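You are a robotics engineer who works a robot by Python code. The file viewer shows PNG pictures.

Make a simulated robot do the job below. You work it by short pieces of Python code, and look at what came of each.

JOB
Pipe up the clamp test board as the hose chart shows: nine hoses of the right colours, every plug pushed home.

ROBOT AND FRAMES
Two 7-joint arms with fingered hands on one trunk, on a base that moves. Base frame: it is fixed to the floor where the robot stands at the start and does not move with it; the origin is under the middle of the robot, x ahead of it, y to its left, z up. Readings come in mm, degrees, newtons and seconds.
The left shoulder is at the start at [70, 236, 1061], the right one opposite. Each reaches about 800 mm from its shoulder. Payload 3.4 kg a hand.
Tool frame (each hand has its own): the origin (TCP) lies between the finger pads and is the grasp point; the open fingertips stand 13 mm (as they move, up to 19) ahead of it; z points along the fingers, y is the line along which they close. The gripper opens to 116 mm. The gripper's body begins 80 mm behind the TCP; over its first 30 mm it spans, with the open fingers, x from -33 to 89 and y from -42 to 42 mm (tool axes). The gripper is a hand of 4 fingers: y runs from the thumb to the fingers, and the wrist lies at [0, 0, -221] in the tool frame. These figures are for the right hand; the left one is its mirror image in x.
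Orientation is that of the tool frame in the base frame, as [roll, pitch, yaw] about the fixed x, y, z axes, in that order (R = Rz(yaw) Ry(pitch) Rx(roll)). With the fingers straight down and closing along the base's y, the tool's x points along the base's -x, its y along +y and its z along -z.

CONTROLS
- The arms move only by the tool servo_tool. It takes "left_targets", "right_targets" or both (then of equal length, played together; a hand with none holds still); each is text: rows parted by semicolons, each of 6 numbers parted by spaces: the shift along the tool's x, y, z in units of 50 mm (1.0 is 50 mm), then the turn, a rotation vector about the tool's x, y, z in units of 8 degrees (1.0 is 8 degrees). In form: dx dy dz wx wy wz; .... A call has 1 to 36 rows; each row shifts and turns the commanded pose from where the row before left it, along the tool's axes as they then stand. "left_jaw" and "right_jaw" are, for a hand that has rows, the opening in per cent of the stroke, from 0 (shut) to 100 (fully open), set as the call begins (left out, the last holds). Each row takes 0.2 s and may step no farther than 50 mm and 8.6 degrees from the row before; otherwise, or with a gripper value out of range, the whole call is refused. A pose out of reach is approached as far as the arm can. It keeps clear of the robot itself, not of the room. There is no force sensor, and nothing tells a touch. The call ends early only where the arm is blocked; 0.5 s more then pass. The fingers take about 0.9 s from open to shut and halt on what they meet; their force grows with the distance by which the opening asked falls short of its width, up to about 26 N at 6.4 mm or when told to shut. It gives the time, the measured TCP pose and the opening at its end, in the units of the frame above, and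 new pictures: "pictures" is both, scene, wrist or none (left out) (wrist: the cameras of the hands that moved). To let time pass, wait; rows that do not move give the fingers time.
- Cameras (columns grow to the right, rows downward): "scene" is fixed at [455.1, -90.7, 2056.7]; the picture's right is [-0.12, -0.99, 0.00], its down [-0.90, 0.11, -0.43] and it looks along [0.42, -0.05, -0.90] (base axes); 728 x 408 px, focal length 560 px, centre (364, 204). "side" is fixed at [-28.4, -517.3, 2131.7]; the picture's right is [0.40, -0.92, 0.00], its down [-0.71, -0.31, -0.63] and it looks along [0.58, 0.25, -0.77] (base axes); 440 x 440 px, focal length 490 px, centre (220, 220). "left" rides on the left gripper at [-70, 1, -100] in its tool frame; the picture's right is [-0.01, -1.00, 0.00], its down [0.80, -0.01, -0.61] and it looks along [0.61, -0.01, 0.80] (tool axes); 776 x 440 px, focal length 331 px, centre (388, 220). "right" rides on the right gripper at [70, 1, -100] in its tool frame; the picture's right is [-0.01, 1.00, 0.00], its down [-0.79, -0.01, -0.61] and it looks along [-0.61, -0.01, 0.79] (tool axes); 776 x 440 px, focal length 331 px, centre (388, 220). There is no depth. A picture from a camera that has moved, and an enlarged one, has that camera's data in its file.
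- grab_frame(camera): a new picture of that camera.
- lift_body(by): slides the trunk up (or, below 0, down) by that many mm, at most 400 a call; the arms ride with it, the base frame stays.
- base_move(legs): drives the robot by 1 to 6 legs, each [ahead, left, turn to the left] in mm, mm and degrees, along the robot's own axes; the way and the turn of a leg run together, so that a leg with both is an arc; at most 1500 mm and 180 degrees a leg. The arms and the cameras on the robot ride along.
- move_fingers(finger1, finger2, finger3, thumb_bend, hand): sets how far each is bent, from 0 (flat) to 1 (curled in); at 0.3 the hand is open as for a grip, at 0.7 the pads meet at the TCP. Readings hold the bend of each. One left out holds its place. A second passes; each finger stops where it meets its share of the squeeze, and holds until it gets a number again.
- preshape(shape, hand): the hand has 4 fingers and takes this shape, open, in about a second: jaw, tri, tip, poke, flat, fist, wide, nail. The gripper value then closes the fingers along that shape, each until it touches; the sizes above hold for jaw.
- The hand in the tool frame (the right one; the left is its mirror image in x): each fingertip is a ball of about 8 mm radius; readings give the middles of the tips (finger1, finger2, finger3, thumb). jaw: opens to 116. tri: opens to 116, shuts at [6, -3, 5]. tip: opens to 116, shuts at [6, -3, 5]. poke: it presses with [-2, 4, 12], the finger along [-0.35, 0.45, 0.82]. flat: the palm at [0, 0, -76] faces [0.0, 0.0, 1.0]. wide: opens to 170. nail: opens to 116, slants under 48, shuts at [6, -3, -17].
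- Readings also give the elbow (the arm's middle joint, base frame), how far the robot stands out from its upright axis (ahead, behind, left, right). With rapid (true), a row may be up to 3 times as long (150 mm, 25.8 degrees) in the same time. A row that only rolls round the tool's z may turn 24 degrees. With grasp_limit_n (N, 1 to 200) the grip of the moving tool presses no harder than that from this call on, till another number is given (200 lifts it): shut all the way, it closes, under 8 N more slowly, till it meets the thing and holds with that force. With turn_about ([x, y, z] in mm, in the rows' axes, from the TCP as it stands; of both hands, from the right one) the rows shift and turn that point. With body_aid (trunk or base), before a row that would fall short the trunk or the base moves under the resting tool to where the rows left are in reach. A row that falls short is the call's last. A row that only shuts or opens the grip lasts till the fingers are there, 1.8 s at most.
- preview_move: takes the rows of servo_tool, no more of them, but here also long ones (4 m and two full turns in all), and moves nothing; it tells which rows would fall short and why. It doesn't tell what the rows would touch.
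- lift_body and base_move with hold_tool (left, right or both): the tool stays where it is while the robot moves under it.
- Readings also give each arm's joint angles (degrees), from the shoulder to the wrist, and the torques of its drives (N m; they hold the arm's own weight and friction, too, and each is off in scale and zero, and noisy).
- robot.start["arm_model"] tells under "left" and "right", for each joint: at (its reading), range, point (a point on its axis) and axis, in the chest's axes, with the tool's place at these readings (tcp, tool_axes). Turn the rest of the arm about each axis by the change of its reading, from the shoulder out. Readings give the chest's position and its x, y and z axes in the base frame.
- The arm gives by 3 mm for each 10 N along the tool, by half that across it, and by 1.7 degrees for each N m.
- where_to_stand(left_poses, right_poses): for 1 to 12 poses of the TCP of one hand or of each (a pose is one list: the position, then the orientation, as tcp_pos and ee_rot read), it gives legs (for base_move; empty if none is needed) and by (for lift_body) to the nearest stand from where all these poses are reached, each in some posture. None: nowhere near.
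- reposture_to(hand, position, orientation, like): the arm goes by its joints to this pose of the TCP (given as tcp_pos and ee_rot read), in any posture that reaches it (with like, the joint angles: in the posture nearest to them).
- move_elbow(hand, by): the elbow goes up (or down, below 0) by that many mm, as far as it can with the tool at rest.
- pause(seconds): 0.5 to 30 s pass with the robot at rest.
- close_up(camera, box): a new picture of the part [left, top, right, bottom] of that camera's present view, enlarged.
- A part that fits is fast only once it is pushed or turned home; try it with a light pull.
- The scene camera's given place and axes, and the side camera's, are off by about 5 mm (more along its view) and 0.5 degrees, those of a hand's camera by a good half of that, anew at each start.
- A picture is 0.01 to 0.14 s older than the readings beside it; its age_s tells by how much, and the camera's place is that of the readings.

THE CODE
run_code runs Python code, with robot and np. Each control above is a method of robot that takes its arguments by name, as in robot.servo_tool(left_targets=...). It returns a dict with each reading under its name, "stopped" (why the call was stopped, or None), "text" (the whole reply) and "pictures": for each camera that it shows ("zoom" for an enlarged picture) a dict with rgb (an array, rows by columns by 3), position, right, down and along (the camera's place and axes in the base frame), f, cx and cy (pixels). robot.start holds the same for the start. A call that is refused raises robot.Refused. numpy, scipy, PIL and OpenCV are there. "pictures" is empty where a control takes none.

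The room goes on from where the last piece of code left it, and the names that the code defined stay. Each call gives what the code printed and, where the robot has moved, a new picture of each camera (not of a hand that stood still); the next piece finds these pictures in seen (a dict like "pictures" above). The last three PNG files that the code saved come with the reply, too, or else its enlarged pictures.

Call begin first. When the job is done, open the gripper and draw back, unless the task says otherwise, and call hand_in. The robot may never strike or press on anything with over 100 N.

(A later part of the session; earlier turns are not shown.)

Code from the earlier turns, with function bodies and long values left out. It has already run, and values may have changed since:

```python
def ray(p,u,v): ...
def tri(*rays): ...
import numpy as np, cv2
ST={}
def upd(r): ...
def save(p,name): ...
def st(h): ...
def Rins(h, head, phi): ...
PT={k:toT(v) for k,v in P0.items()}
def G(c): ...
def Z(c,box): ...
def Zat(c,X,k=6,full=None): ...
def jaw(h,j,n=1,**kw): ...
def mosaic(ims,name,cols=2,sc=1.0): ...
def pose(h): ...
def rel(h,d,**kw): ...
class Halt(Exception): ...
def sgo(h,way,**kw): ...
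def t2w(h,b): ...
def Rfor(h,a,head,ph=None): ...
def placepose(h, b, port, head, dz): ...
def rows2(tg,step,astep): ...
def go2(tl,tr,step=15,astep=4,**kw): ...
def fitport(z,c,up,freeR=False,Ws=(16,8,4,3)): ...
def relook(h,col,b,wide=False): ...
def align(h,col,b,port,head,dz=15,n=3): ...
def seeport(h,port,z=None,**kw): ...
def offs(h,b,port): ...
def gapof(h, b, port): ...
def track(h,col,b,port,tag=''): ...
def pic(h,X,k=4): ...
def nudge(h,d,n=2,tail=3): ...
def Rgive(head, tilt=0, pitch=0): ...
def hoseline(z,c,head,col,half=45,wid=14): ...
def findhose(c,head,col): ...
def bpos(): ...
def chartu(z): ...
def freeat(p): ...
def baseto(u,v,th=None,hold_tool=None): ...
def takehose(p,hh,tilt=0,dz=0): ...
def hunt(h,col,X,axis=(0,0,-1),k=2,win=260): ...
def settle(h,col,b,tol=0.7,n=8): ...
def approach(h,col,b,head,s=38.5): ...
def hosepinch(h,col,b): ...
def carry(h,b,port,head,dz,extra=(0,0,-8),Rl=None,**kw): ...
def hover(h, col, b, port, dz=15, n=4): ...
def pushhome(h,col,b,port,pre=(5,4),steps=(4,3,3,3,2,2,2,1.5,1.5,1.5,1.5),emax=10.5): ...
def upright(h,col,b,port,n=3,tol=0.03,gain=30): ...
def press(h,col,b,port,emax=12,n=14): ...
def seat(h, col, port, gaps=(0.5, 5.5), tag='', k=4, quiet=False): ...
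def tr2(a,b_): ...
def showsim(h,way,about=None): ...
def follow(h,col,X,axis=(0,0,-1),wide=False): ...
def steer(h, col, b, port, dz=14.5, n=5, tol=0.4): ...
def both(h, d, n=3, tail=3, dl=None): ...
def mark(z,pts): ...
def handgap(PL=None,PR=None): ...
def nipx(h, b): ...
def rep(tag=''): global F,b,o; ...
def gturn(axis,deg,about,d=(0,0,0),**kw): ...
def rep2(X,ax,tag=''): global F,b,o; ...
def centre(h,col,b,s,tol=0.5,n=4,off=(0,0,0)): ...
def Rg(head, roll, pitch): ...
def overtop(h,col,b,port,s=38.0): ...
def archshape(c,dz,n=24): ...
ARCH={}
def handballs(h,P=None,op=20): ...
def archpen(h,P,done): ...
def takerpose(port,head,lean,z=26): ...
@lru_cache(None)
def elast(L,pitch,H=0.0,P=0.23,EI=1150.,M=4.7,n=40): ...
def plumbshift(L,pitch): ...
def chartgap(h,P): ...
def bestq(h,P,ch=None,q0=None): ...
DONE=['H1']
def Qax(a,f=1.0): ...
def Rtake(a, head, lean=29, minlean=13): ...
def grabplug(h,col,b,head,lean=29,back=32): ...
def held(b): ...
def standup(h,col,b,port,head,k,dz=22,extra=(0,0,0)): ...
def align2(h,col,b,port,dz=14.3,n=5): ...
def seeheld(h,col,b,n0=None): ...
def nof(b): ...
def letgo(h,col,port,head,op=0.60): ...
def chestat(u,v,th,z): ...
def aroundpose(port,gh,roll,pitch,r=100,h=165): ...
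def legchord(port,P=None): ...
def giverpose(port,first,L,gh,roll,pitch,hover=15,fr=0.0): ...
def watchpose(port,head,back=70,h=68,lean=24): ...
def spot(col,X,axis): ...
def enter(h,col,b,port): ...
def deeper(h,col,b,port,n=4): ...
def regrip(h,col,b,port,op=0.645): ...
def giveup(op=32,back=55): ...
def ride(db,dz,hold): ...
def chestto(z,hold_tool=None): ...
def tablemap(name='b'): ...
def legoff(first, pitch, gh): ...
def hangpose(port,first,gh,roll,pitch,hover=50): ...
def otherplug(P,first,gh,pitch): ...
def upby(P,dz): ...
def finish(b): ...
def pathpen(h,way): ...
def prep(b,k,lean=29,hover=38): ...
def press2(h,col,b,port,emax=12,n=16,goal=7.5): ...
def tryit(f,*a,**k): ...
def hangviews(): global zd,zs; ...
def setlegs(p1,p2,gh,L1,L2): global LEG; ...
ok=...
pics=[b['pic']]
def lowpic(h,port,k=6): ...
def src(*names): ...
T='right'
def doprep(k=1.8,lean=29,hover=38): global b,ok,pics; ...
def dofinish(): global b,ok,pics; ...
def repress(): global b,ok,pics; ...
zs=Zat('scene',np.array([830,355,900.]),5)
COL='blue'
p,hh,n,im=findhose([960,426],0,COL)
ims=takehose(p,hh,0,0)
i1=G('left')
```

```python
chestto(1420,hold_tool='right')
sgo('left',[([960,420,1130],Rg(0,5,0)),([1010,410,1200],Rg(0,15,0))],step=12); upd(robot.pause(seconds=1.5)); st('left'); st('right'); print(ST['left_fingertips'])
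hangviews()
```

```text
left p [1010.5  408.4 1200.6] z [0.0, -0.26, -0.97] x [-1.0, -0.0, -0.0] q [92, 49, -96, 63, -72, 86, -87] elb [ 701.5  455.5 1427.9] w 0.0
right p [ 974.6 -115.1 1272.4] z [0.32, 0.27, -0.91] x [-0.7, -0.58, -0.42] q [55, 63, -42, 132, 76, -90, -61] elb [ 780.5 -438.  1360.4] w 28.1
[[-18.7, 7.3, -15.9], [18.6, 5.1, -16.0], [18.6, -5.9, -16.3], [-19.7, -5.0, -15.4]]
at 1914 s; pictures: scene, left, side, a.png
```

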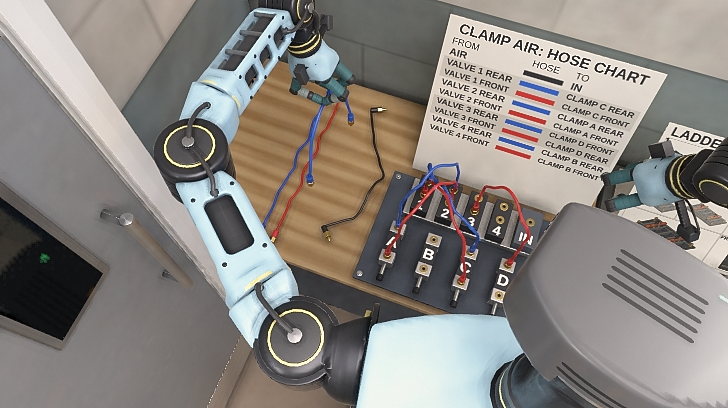

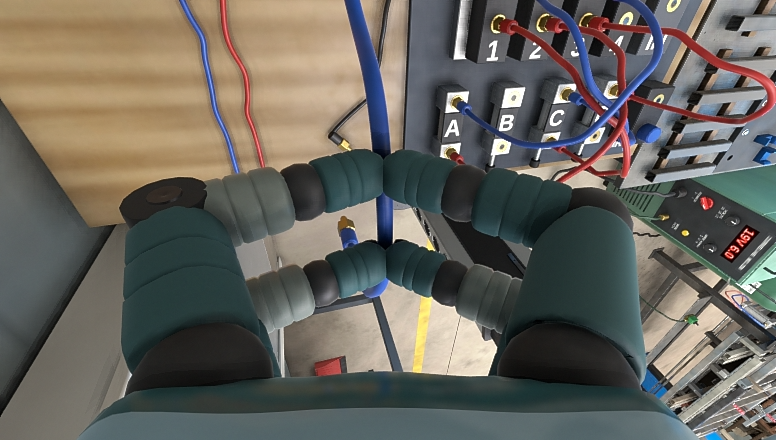

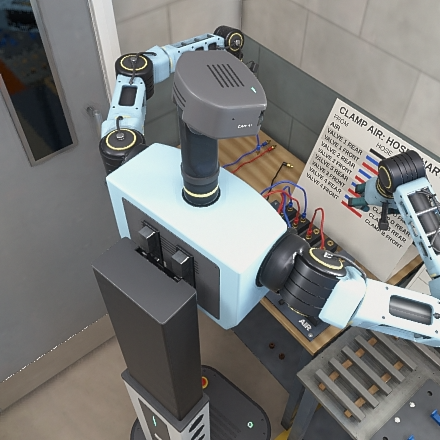

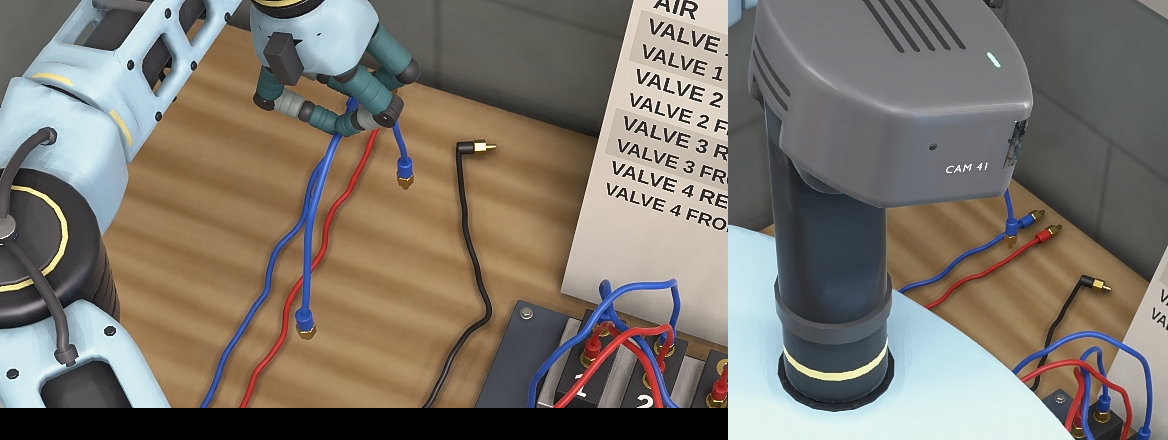

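```python
zl=G('left')
setlegs(tr2((404,161),(1011,221)), tri(ray(zs,305,313),ray(zl,349,240)),0,212,160)
src('curve3')
za=Zat('scene',np.array([985,20,1020.]),5); zb=Z('left',[560,0,776,140]); zc=Zat('side',np.array([985,20,1020.]),5)
mosaic([za,zb,zc],'a',2)
```

```text
[[70.0, -5.0, -184.0], [-96.0, -0.0, -123.0]] [3.4 3.4] [0.6 0.6]
# NOT SAVED curve3
at 1915 s; pictures: a.png
```

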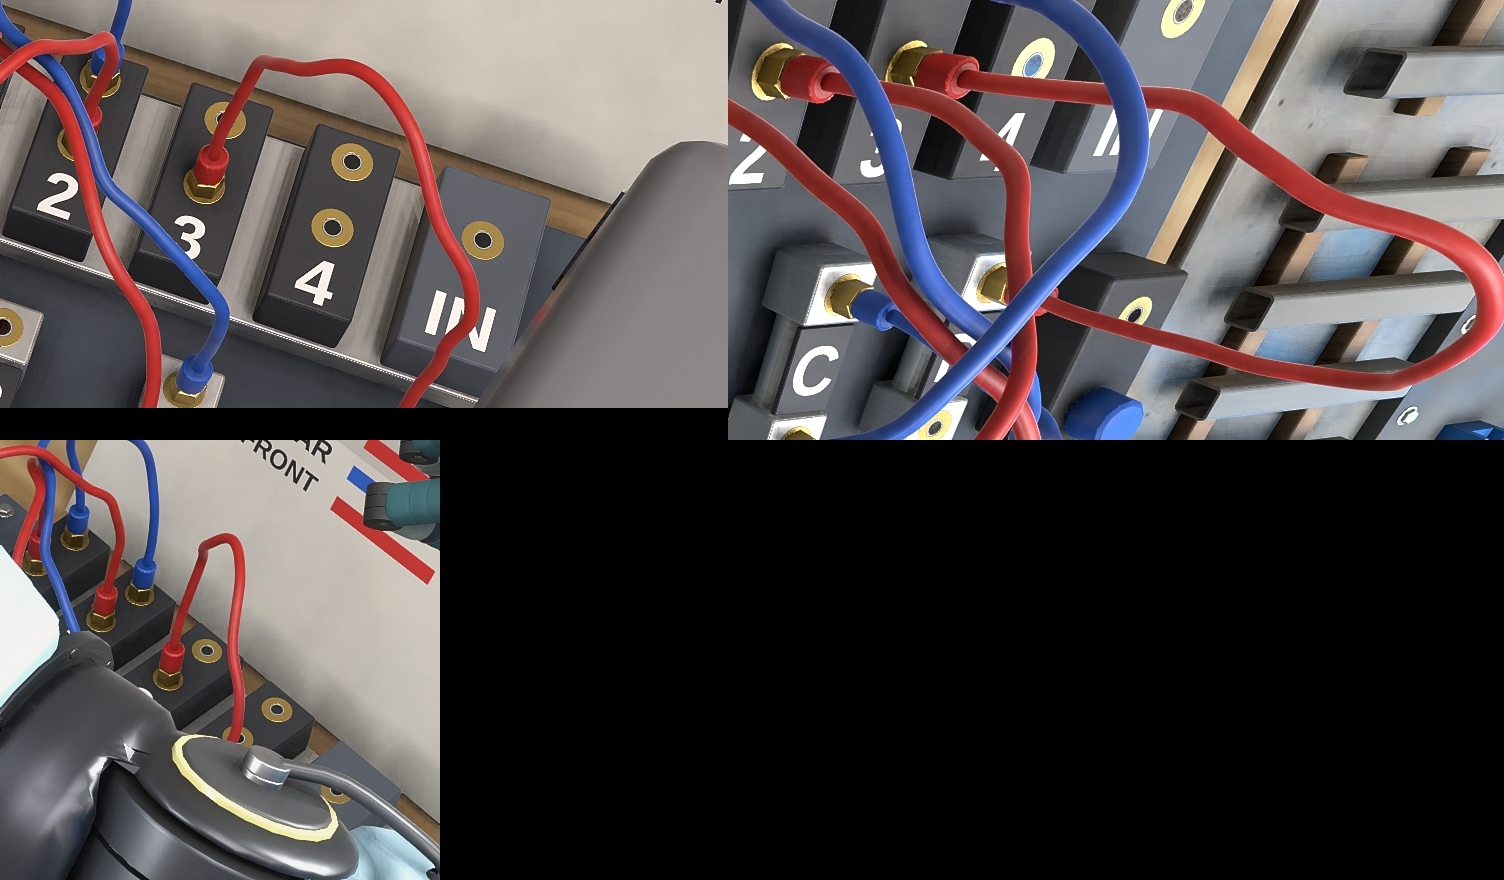

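```python
def dens(P,n):
    P=np.array(P,float);s=np.r_[0,np.cumsum(np.linalg.norm(np.diff(P,axis=0),axis=1))];t=np.linspace(0,s[-1],n);return np.c_[tuple(np.interp(t,s,P[:,i]) for i in range(P.shape[1]))]
def match3(za,pa,zb,pb,na=40,nb=200):
    A=dens(pa,na);B=dens(pb,nb);ra=[ray(za,*a) for a in A];rb=[ray(zb,*x) for x in B]
    oa,ob=ra[0][0],rb[0][0];da=np.array([r[1] for r in ra]);db=np.array([r[1] for r in rb]);N=np.cross(da[:,None],db[None]);C=np.abs(N@(ob-oa))/np.linalg.norm(N,axis=2)
    C=C**2;D=C.copy();D[0]+=np.arange(nb)*0.5;K=np.zeros((na,nb),int)
    for i in range(1,na):
        for j in range(nb):
            lo=max(j-20,0);c=D[i-1,lo:j+1]+0.03*(j-np.arange(lo,j+1)-nb/na)**2;k=c.argmin();D[i,j]+=c[k];K[i,j]=lo+k
    j=D[-1].argmin();out=[]
    for i in range(na-1,-1,-1): out.append(np.r_[tri(ra[i],rb[j])[0],np.sqrt(C[i,j])]);j=K[i,j]
    return np.array(out[::-1])
pa=[(213,152),(235,105),(258,63),(300,68),(345,65),(385,92),(415,140),(435,205),(468,275),(470,315),(445,360),(415,405)]
pb=np.array([(965,78),(1060,90),(1130,95),(1195,103),(1260,155),(1335,200),(1420,225),(1475,260),(1492,305),(1465,350),(1400,381),(1310,374),(1200,350),(1120,325),(1050,303)])-[728,0]
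c3=match3(za,pa,zb,pb);print(c3[::2].round(0))
c=np.vstack([c3[:,:3],PT['DR']+[0,0,29]]);print('len',np.linalg.norm(np.diff(c,axis=0),axis=1).sum())
print(ARCH['H6'][::3].round())
```

```text
[[1027.   81.  942.    1.]
 [1029.   81.  967.    0.]
 [1030.   80.  992.    0.]
 [1031.   79. 1014.    0.]
 [1026.   71. 1037.    0.]
 [1014.   61. 1063.    0.]
 [1010.   51. 1079.    0.]
 [1007.   41. 1082.    0.]
 [ 992.   32. 1101.    1.]
 [ 985.   23. 1099.    0.]
 [ 977.   15. 1095.    0.]
 [ 970.    8. 1090.    1.]
 [ 963.    1. 1082.    0.]
 [ 957.   -7. 1075.    0.]
 [ 952.  -15. 1067.    0.]
 [ 948.  -23. 1054.    0.]
 [ 943.  -29. 1039.    0.]
 [ 940.  -29. 1019.    0.]
 [ 937.  -29.  996.    0.]
 [ 936.  -29.  971.    0.]]
len 407.61774226899354
[[1026.   80.  940.]
 [1026.   80.  957.]
 [1027.   80.  974.]
 [1027.   81.  991.]
 [1027.   81. 1009.]
 [1025.   79. 1026.]
 [1023.   76. 1042.]
 [1019.   71. 1058.]
 [1012.   65. 1072.]
 [1004.   55. 1084.]
 [ 995.   44. 1093.]
 [ 984.   32. 1098.]
 [ 972.   19. 1098.]
 [ 962.    7. 1094.]
 [ 952.   -4. 1085.]
 [ 944.  -13. 1073.]
 [ 937.  -20. 1059.]
 [ 933.  -25. 1043.]
 [ 931.  -28. 1026.]
 [ 930.  -29. 1009.]
 [ 930.  -29.  992.]
 [ 931.  -28.  975.]
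 [ 932.  -27.  958.]
 [ 933.  -26.  941.]
 [ 933.  -25.  924.]]
at 1915 s; pictures: none, as the robot has not moved
```

```python
def pendetail(h,P,keys):
    c,r=handballs(h,P);out=[]
    for k in keys:
        D=np.linalg.norm(c[:,None]-ARCH[k][None],axis=2)-r[:,None]-3;i,j=np.unravel_index(D.argmin(),D.shape);out.append((k,int(D.min()),int(i),ARCH[k][j].round().tolist()))
    return out
for hd_ in (70,80,90,100,110):
  for lean in (29,):
    for z in (26,58):
      PR=takerpose('3R',hd_,lean,z);print(hd_,lean,z,pendetail('right',PR,['H6','H3']),'chart',chartgap('right',PR),bestq('right',PR)[:2])
for gh in (0,12,25):
    PL=hangpose('3R',True,gh,35,0,38);op=otherplug(PL,True,gh,0)
    print(gh,PL[0],'other',op,'hg',handgap(PL,takerpose('3R',90,29,60)),archpen('left',PL,DONE),{k:int(np.linalg.norm(ARCH[k]-op,axis=1).min()) for k in DONE})
```

```text
70 29 26 [('H6', -10, 24, [1026.0, 80.0, 952.0]), ('H3', 45, 25, [1061.0, 139.0, 940.0])] chart 31 (39, [47, 17, -74, 57, 67, -43, -116])
70 29 58 [('H6', -11, 24, [1027.0, 81.0, 986.0]), ('H3', 44, 25, [1061.0, 139.0, 969.0])] chart 42 (43, [48, 20, -72, 66, 64, -48, -111])
80 29 26 [('H6', -9, 24, [1026.0, 80.0, 952.0]), ('H3', 48, 25, [1061.0, 139.0, 940.0])] chart 19 (36, [49, 14, -75, 50, 78, -45, -136])
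80 29 58 [('H6', -9, 24, [1027.0, 81.0, 986.0]), ('H3', 48, 25, [1061.0, 139.0, 969.0])] chart 30 (41, [51, 18, -74, 59, 75, -49, -129])
90 29 26 [('H6', -4, 24, [1026.0, 80.0, 952.0]), ('H3', 51, 17, [1061.0, 139.0, 940.0])] chart 9 (16, [51, 9, -71, 38, 85, -51, -155])
90 29 58 [('H6', -3, 24, [1027.0, 81.0, 986.0]), ('H3', 51, 17, [1061.0, 139.0, 969.0])] chart 20 (24, [53, 14, -73, 49, 83, -53, -147])
100 29 26 [('H6', 1, 24, [1026.0, 80.0, 952.0]), ('H3', 48, 17, [1061.0, 139.0, 940.0])] chart 0 (-5, [54, 2, -70, 25, 90, -56, -172])
100 29 58 [('H6', 2, 24, [1027.0, 81.0, 986.0]), ('H3', 47, 17, [1061.0, 139.0, 969.0])] chart 11 (6, [55, 8, -70, 36, 87, -60, -165])
110 29 26 [('H6', 6, 25, [1026.0, 80.0, 940.0]), ('H3', 44, 17, [1061.0, 139.0, 940.0])] chart -6 (-24, [55, 6, -76, 33, 90, -57, -172])
110 29 58 [('H6', 5, 25, [1026.0, 80.0, 969.0]), ('H3', 44, 17, [1061.0, 139.0, 969.0])] chart 4 (-14, [57, 7, -74, 35, 90, -62, -172])
0 [ 966.    77.9 1151.8] other [ 841.8   84.8 1011.8] hg (72.0, 12, 6) {'H1': 53, 'H2': 61, 'H3': 55, 'H4': 59, 'H6': 73} {'H1': 97, 'H2': 33, 'H3': 172, 'H4': 143, 'H6': 143}
12 [ 968.4   58.3 1151.8] other [ 845.4   39.1 1011.8] hg (58.0, 12, 6) {'H1': 55, 'H2': 60, 'H3': 68, 'H4': 67, 'H6': 64} {'H1': 94, 'H2': 38, 'H3': 210, 'H4': 187, 'H6': 108}
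25 [ 975.5   38.1 1151.8] other [ 860.    -8.3 1011.8] hg (41.0, 12, 6) {'H1': 58, 'H2': 65, 'H3': 85, 'H4': 79, 'H6': 56} {'H1': 105, 'H2': 76, 'H3': 248, 'H4': 218, 'H6': 72}
at 1915 s; pictures: none, as the robot has not moved
```

```python
PORT='3R';HEAD=87;GH=18
PL=hangpose(PORT,True,GH,35,0,52)
way=[([965,380,1340],Rg(0,25,0)),upby(PL,178)]
showsim('left',way); print(chartgap('left',upby(PL,178)),handgap(upby(PL,178)),handgap(upby(PL,40)))
sgo('right',[([985,-135,1200],Rins('right',55,25))]);print(handgap(upby(PL,178)),handgap(upby(PL,40)))
sgo('left',way,step=18,astep=4); upd(robot.pause(seconds=1.0))
sgo('left',[upby(PL,40)],step=10); st('left')
W=watchpose(PORT,HEAD)
way=[(np.array([1040,-100,1110]),Rins('right',72,24)),(W[0]+[-5,-40,35],W[1]),W]
showsim('right',way); print(pathpen('right',way), handgap(PR=W),[chartgap('right',w) for w in way])
```

```text
left q [105, 34, -90, 100, -67, 62, -17] margin 15 err 0 elb [ 744.  407. 1486.] wr [ 932.  170. 1525.] | every row is in reach
250 (103.0, 16, 23) (81.0, 15, 23)
(156.0, 16, 9) (106.0, 15, 23)
left p [ 971.2   48.7 1204.5] z [0.18, -0.55, -0.82] x [-0.95, -0.31, 0.0] q [94, 35, -101, 104, -78, 47, -18] elb [ 747.   411.5 1436.2] w 0.0
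right q [46, 26, -62, 66, 70, -62, -139] margin 22 err 0 elb [ 824. -289. 1253.] wr [1051. -100. 1178.] | every row is in reach
[90, 50, 46] (101.0, 12, 6) [103, 48, 31]
at 1930 s; pictures: scene, right, left, side
```

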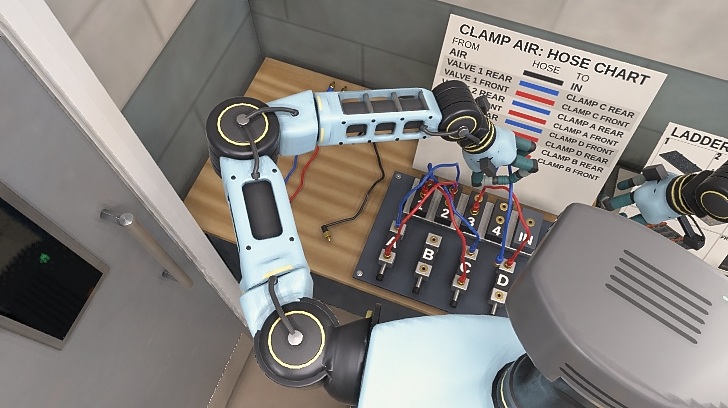

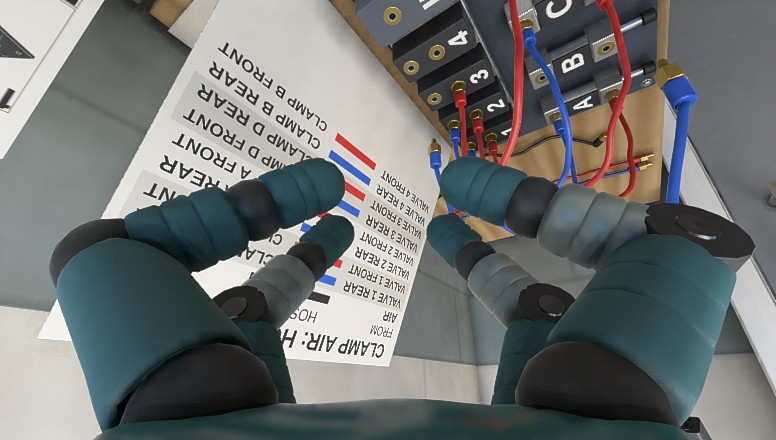

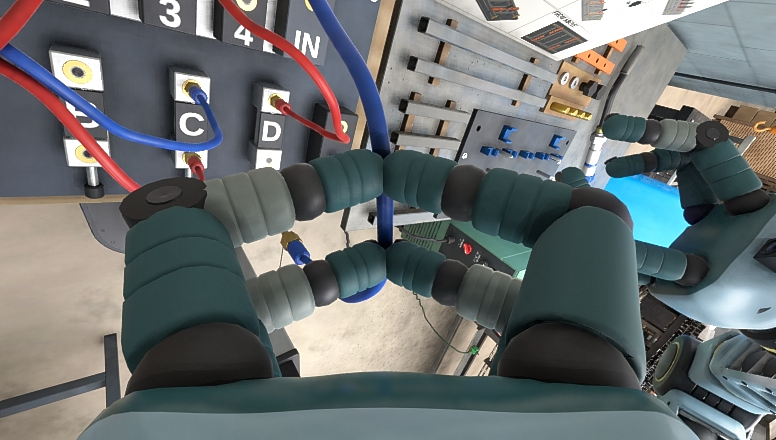

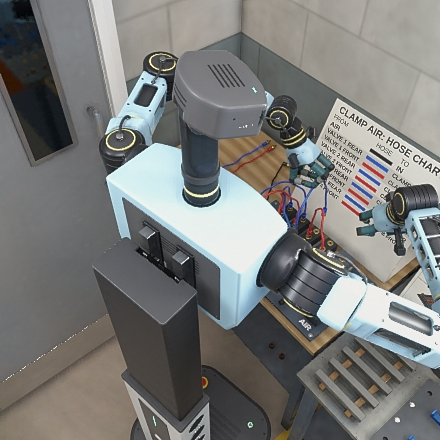

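```python
sgo('right',way,step=15,astep=4); st('right')
sgo('left',[PL],step=8); upd(robot.pause(seconds=1.0))
b=spot(COL,PT[PORT]+[0,0,52],(0,0,-1)); print(b['txt']); mosaic([b['pic'],pic(T,PT[PORT]+[0,0,60],1.6)],'a')
```

```text
right p [1055.8  -11.3  976.3] z [0.02, 0.4, -0.91] x [-0.05, -0.91, -0.4] q [45, 27, -61, 68, 69, -63, -138] elb [ 821.3 -292.2 1251.9] w 28.1
  settled amp 0.3 after 2 s 3.2 n -23.2 y -1.8 phi 23.3 yaw 1.2 fit 100/194 sc 0.56
  plug at [ -0.7 -48.2  65.5] [-0.023, 0.01, -1.0] tilt 1.5
s 3.2 n -23.2 y -1.8 phi 23.3 yaw 1.2 fit 100/194 sc 0.56
at 1954 s; pictures: scene, right, left, side, a.png
```

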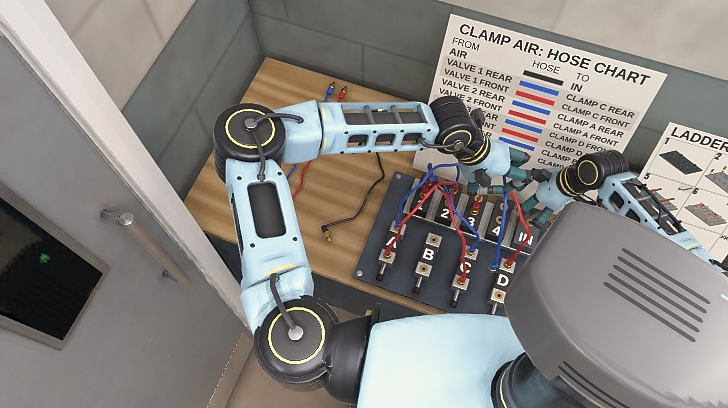

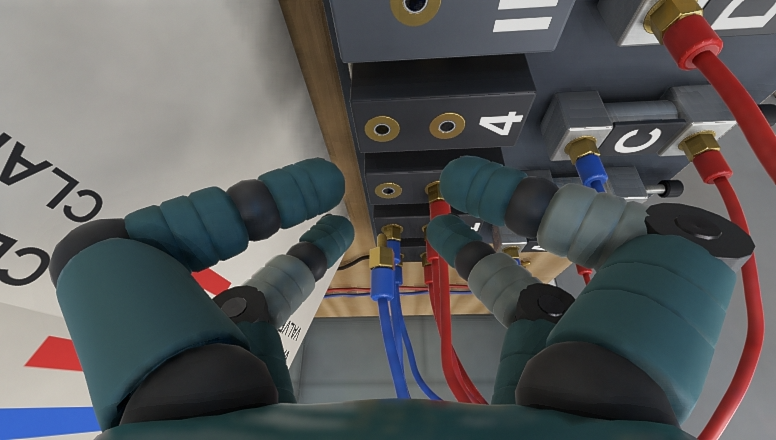

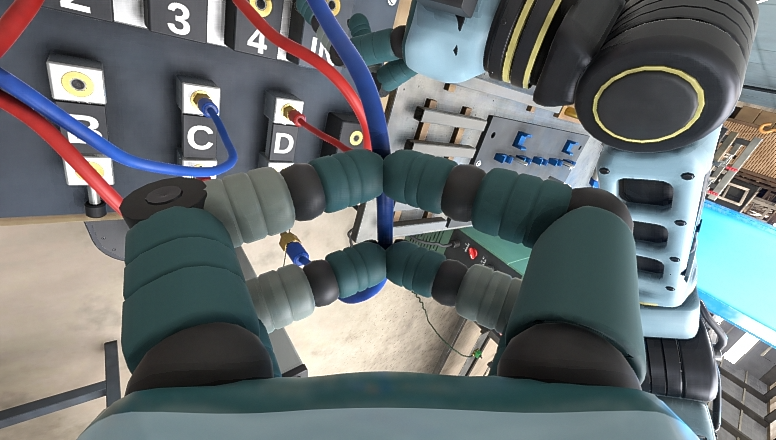

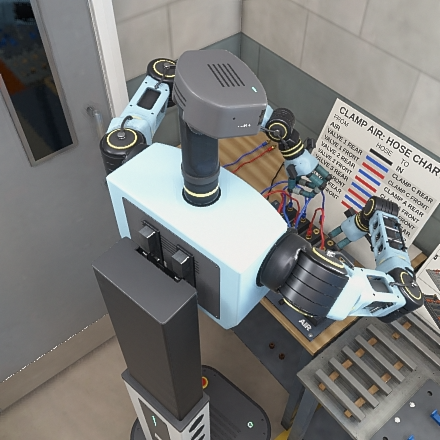

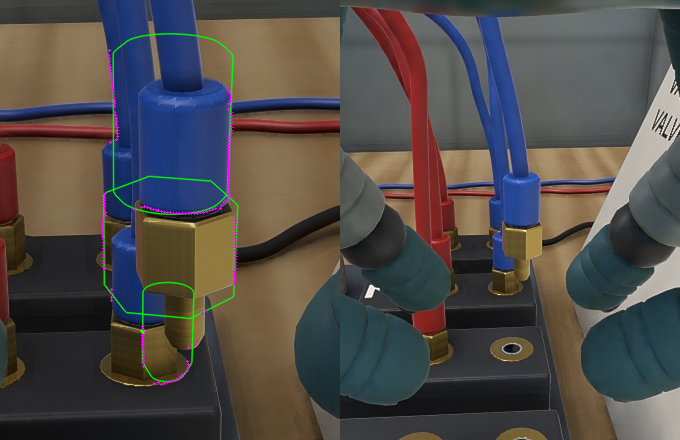

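```python
src('see','settle','centre','edges','feats')
sgo('right',[watchpose(PORT,78,62,66)],step=8,astep=3)
b=follow(T,COL,PT[PORT]+[5,0,52],(0,0,-1),wide=True);o,F=t2w(T,b);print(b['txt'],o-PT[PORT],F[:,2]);mosaic([b['pic'],pic(T,PT[PORT]+[0,0,60],1.6)],'a')
```

```text
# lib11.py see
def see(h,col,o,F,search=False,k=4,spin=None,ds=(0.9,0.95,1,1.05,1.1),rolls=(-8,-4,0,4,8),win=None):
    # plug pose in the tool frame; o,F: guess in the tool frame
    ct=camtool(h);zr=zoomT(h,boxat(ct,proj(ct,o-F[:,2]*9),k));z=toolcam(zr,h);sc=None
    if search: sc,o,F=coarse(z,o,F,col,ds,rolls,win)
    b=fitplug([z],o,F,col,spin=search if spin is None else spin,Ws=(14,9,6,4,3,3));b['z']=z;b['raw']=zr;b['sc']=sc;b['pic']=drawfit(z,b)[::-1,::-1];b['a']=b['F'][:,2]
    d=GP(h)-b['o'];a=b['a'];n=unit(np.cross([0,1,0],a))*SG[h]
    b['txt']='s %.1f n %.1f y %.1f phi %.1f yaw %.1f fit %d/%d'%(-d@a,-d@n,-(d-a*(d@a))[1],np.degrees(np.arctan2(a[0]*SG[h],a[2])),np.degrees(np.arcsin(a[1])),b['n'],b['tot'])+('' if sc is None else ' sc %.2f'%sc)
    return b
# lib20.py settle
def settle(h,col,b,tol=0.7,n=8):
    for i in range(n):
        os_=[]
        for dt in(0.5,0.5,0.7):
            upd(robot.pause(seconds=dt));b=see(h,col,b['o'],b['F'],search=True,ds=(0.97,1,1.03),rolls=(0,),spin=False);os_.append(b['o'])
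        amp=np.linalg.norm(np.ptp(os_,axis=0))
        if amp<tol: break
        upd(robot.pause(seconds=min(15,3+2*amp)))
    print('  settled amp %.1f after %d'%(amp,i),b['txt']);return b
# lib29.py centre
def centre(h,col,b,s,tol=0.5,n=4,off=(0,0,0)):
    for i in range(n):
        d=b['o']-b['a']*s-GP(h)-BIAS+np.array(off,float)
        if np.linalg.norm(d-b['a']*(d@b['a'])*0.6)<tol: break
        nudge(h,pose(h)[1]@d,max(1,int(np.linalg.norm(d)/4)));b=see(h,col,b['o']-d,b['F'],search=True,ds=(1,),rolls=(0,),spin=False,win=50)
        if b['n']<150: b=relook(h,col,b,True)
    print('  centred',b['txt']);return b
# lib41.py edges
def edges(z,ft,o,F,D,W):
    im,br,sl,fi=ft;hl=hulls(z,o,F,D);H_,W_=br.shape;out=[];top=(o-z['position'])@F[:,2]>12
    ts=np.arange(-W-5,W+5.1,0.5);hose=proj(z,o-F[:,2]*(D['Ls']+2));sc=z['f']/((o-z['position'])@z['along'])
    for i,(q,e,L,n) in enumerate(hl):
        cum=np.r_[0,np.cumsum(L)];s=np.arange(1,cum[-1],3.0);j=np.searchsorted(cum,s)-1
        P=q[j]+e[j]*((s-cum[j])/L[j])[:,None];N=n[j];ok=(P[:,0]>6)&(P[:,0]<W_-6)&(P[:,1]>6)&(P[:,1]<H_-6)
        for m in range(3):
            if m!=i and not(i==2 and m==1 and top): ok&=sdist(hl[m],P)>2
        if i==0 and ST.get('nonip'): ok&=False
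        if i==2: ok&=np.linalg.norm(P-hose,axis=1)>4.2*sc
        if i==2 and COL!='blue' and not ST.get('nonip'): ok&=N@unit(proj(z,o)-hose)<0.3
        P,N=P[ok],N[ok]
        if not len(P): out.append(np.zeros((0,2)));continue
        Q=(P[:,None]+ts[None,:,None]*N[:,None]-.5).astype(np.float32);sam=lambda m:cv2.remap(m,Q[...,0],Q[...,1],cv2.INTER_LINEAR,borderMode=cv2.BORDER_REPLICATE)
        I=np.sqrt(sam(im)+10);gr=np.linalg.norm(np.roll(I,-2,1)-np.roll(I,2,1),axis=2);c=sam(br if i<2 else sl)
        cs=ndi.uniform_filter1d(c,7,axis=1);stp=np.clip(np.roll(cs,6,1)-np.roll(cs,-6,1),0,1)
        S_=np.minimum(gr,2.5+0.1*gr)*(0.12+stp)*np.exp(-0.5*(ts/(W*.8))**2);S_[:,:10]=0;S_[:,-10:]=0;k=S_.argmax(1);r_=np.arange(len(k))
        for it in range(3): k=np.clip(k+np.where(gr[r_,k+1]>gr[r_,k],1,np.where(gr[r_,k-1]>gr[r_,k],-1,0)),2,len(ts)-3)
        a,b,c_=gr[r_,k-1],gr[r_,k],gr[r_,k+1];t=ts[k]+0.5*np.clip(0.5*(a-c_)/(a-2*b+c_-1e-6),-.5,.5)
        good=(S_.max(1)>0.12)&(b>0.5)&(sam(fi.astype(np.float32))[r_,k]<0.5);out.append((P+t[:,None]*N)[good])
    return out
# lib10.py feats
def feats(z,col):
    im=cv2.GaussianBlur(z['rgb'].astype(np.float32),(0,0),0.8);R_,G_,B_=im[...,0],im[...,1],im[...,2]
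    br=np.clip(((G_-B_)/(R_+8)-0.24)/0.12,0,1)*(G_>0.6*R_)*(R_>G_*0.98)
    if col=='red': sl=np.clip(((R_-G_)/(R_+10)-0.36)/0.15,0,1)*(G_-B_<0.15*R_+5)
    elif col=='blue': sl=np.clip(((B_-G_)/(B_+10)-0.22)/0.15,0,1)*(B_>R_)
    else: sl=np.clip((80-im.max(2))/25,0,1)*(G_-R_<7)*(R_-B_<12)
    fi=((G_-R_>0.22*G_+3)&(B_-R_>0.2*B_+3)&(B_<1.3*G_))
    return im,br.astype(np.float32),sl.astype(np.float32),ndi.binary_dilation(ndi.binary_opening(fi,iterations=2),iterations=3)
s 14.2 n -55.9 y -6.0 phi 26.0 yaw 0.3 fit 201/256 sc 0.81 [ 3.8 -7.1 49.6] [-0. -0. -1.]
at 1955 s; pictures: scene, right, side, a.png
```

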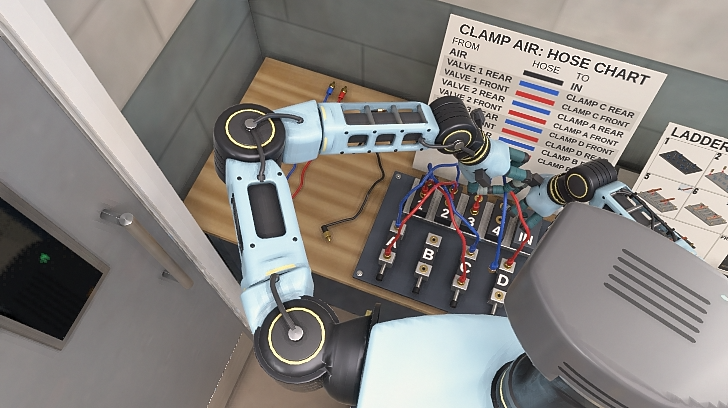

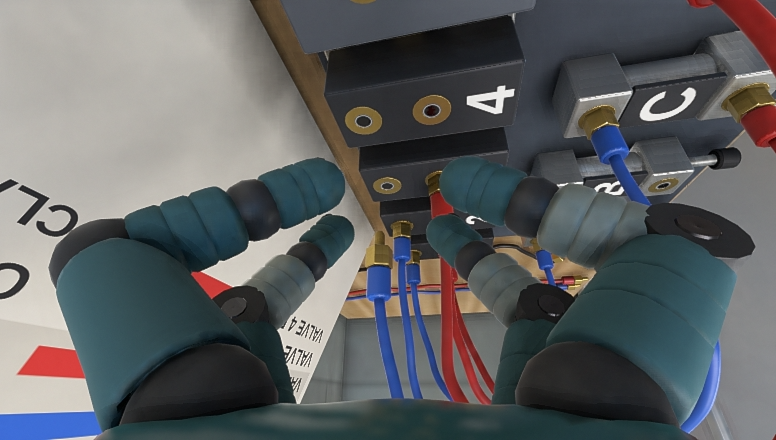

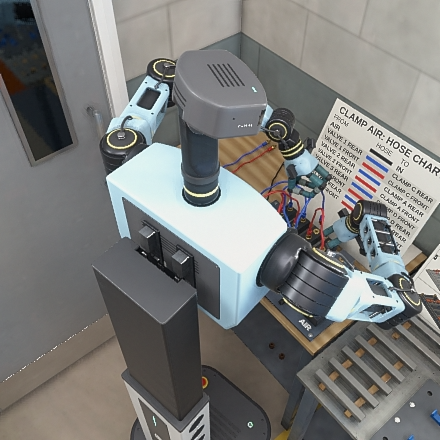

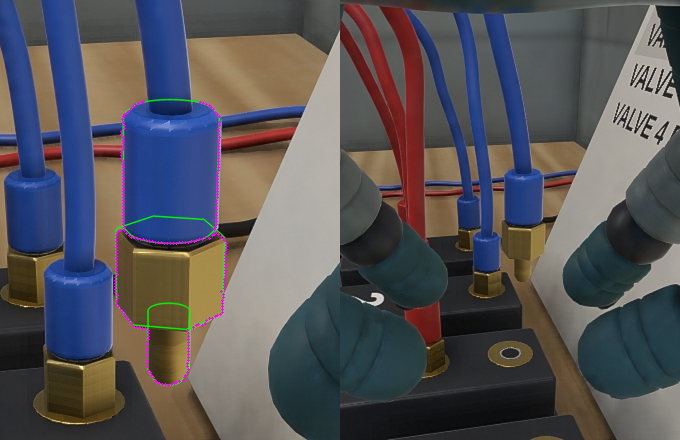

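```python
def prep2(b,k,hg,lean=29,hover=38,off=(0,0),extra=(0,0,0)):
    tg=PT[PORT]+[off[0],off[1],hover];o,F=t2w(T,b);d=tg-o
    if np.linalg.norm(d)>6:
        rel('left',d,step=5,tail=3);b=follow(T,COL,o+d,F[:,2],wide=True);b=settle(T,COL,b);o,F=t2w(T,b);print('  now at',o-PT[PORT],F[:,2].round(3).tolist())
        if np.linalg.norm(o-tg)>16: raise Halt('plug did not follow')
    b,pics=grabplug(T,COL,b,hg,lean=lean);globals()['pics']=pics;globals()['b']=b
    b=standup(T,COL,b,PORT,HEAD,k,extra=extra);globals()['b']=b
    b,ok=align2(T,COL,b,PORT);return b,ok,pics+[b['pic'],pic(T,PT[PORT]+[0,0,15],3)]
def doprep2(*a,**kw):
    global b,ok,pics
    try:
        b,ok,pics=prep2(b,*a,**kw); print('ok',ok); mosaic(pics,'a',4)
    except Halt as e:
        ok=False; print('HALT',e); mosaic([pic(T,PT[PORT]+[0,0,35],3),pic(T,PT[PORT]+[0,0,35],1.5)],'a')
HEAD=88
doprep2(1.8,81,hover=39,off=(4,-4),extra=(12,3,3))
```

```text
settled amp 0.2 after 0 s 24.1 n -59.7 y -5.3 phi 26.1 yaw -0.1 fit 200/244 sc 0.79
  now at [ 3.9 -3.7 39.4] [-0.004, -0.037, -0.999]
  handgap (40.0, 12, 6) arches {'H1': 49, 'H2': 98, 'H3': 50, 'H4': 52, 'H6': -6}
  settled amp 0.5 after 0 s 18.9 n -31.7 y 1.4 phi 28.2 yaw -0.2 fit 204/268 sc 0.66
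  centred s 22.5 n 0.9 y -0.1 phi 28.0 yaw -0.1 fit 259/320 sc 0.67
tips [[-19.0, 13.4, 4.2], [-18.9, -12.4, 4.7]]
  pinched s 22.3 n 1.9 y 1.1 phi 22.7 yaw -1.6 fit 204/285
  shift [4.3 6.9 2.3] handgap (37.0, 12, 6) arches {'H1': 54, 'H2': 104, 'H3': 49, 'H4': 48, 'H6': -9}
  stood s 22.0 n 2.3 y 1.1 phi 22.6 yaw -1.3 fit 195/291 [-0.004, 0.007, -1.0]
   s 22.2 n 2.0 y 1.1 phi 22.9 yaw -1.1 fit 210/287 | tip [ 0.3 -0.5 11. ] axis [-0.008, 0.002] 120
   s 22.2 n 2.0 y 1.0 phi 22.9 yaw -1.0 fit 208/293 | tip [0.7 0.  5. ] axis [-0.012, 0.0] 106
   s 22.4 n 1.8 y 1.0 phi 23.0 yaw -1.1 fit 219/308 | tip [-0.4  0.2  3.5] axis [-0.011, -0.002] 106
ok True
at 1974 s; pictures: scene, right, left, side, a.png
```

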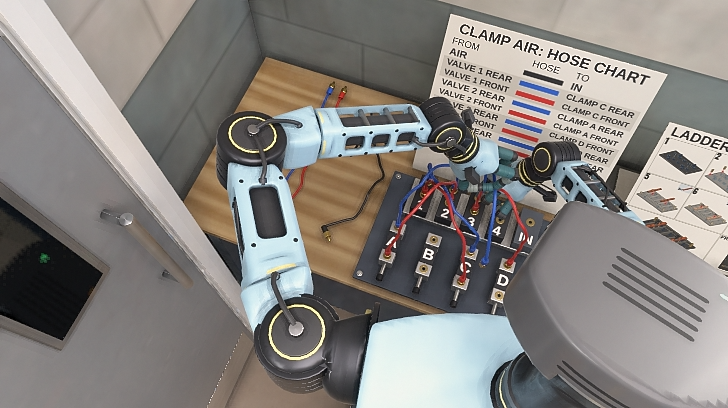

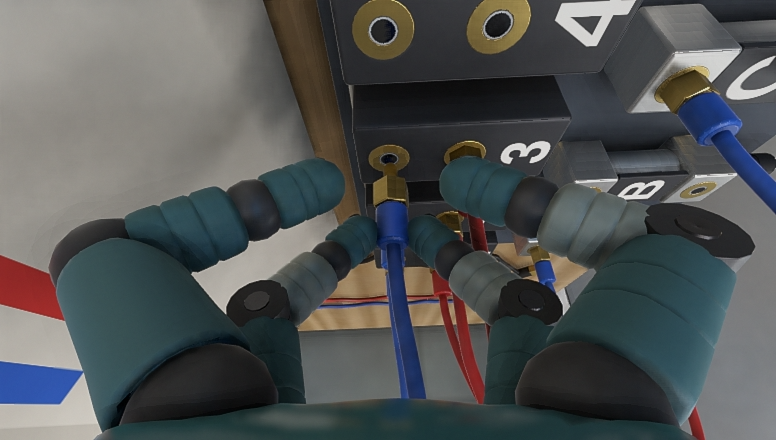

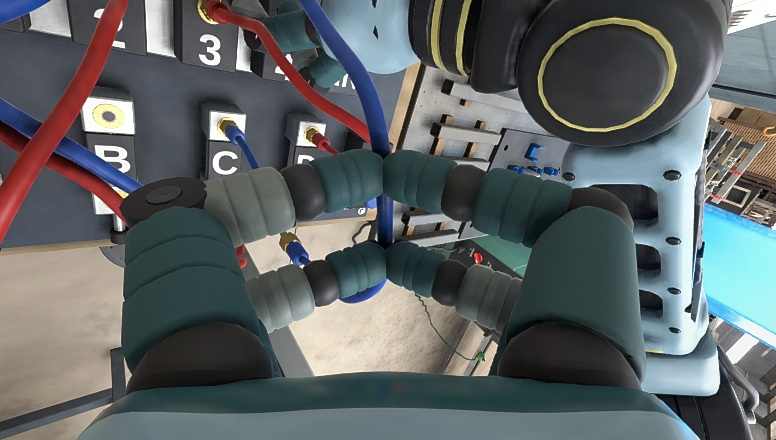

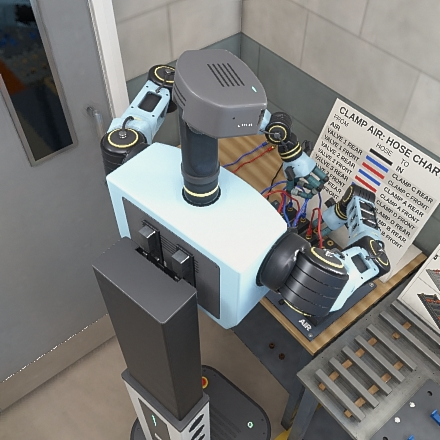

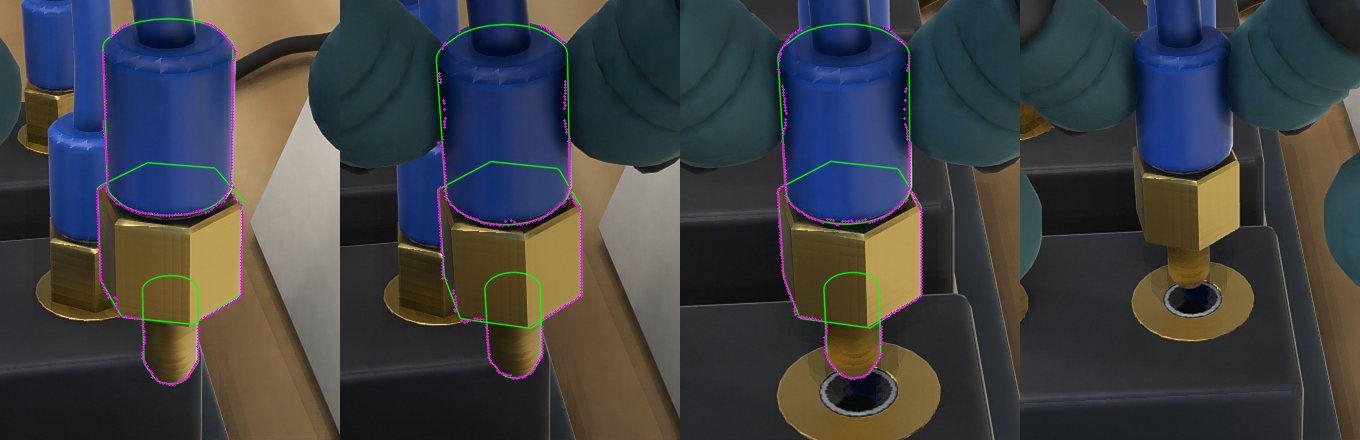

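```python
print(chartgap('right',pose('right')))
dofinish()
```

```text
13
 in s 22.4 n 0.8 y 1.1 fit 193/277 gap 9.0 lat 1.3 [-0.011, -0.052] 96 e [-0.3  0.   0.8] [[13.4, 4.2], [-11.9, 3.5]]
 in s 23.2 n -0.4 y 0.3 fit 194/251 gap 7.2 lat 0.6 [-0.04, -0.074] 91 e [-0.5  1.1  1.9] [[11.6, 6.4], [-12.1, 6.1]]
 in s 22.9 n -0.0 y 0.4 fit 184/261 gap 5.6 lat 1.5 [-0.016, -0.045] 86 e [-1.1 -0.3  2.9] [[11.9, 6.6], [-12.1, 6.1]]
 deeper s 21.0 n 1.3 y 1.0 fit 174/249 gap 5.1 lat 1.3 [0.027, -0.014] 85 e [-1.5  1.2  2.1] [[11.7, 5.4], [-11.7, 5.7]]
 deeper s 19.8 n 1.6 y 1.0 fit 178/259 gap 4.6 lat 1.9 [0.012, 0.003] 80 e [-1.4  1.   3.5] [[11.7, 5.4], [-10.7, 4.9]]
 deeper s 15.8 n 1.6 y 0.9 fit 145/175 gap 4.4 lat 2.1 [0.015, 0.006] 79 e [-3.5  0.5  1. ] [[9.3, 5.3], [-7.5, 5.0]]
 over s 34.9 n 3.0 y 2.0 fit 216/271 gap 4.7 lat 1.5 [0.048, 0.025] 83 e [-0.3 -0.   0.5] [[10.7, 4.9], [-8.4, 4.5]]
-3.0 s 34.4 n 3.1 y 0.2 fit 231/269 gap 4.6 lat 0.6 [0.011, 0.029] 83 e [-0.4  0.9  1.1] [[8.6, 5.8], [-9.7, 4.8]]
-3.0 s 34.4 n 2.9 y 1.5 fit 223/270 gap 4.1 lat 1.3 [0.027, 0.018] 82 e [ 0.3 -0.3  4.1] [[10.5, 5.7], [-7.9, 5.2]]
-3.0 s 34.2 n 4.1 y 1.3 fit 193/244 gap 1.2 lat 0.2 [0.013, 0.076] 84 e [-0.3  0.1  3.6] [[10.6, 5.6], [-7.9, 5.2]]
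-3.0 s 34.2 n 3.5 y 1.3 fit 204/247 gap 0.3 lat 0.3 [0.011, 0.026] 85 e [0.2 0.1 4.7] [[10.6, 5.6], [-7.9, 5.2]]
-2.0 s 33.3 n 2.7 y -0.1 fit 192/254 gap -0.1 lat 0.1 [-0.006, 0.008] 83 e [-0.2  1.1  6.1] [[9.9, 5.2], [-8.8, 4.1]]
-1.5 s 33.7 n 2.2 y 0.3 fit 184/247 gap 0.1 lat 0.2 [-0.011, 0.013] 85 e [-0.8  0.5  9.6] [[10.2, 5.2], [-8.8, 4.1]]
ok True
at 1996 s; pictures: scene, right, left, side, a.png
```

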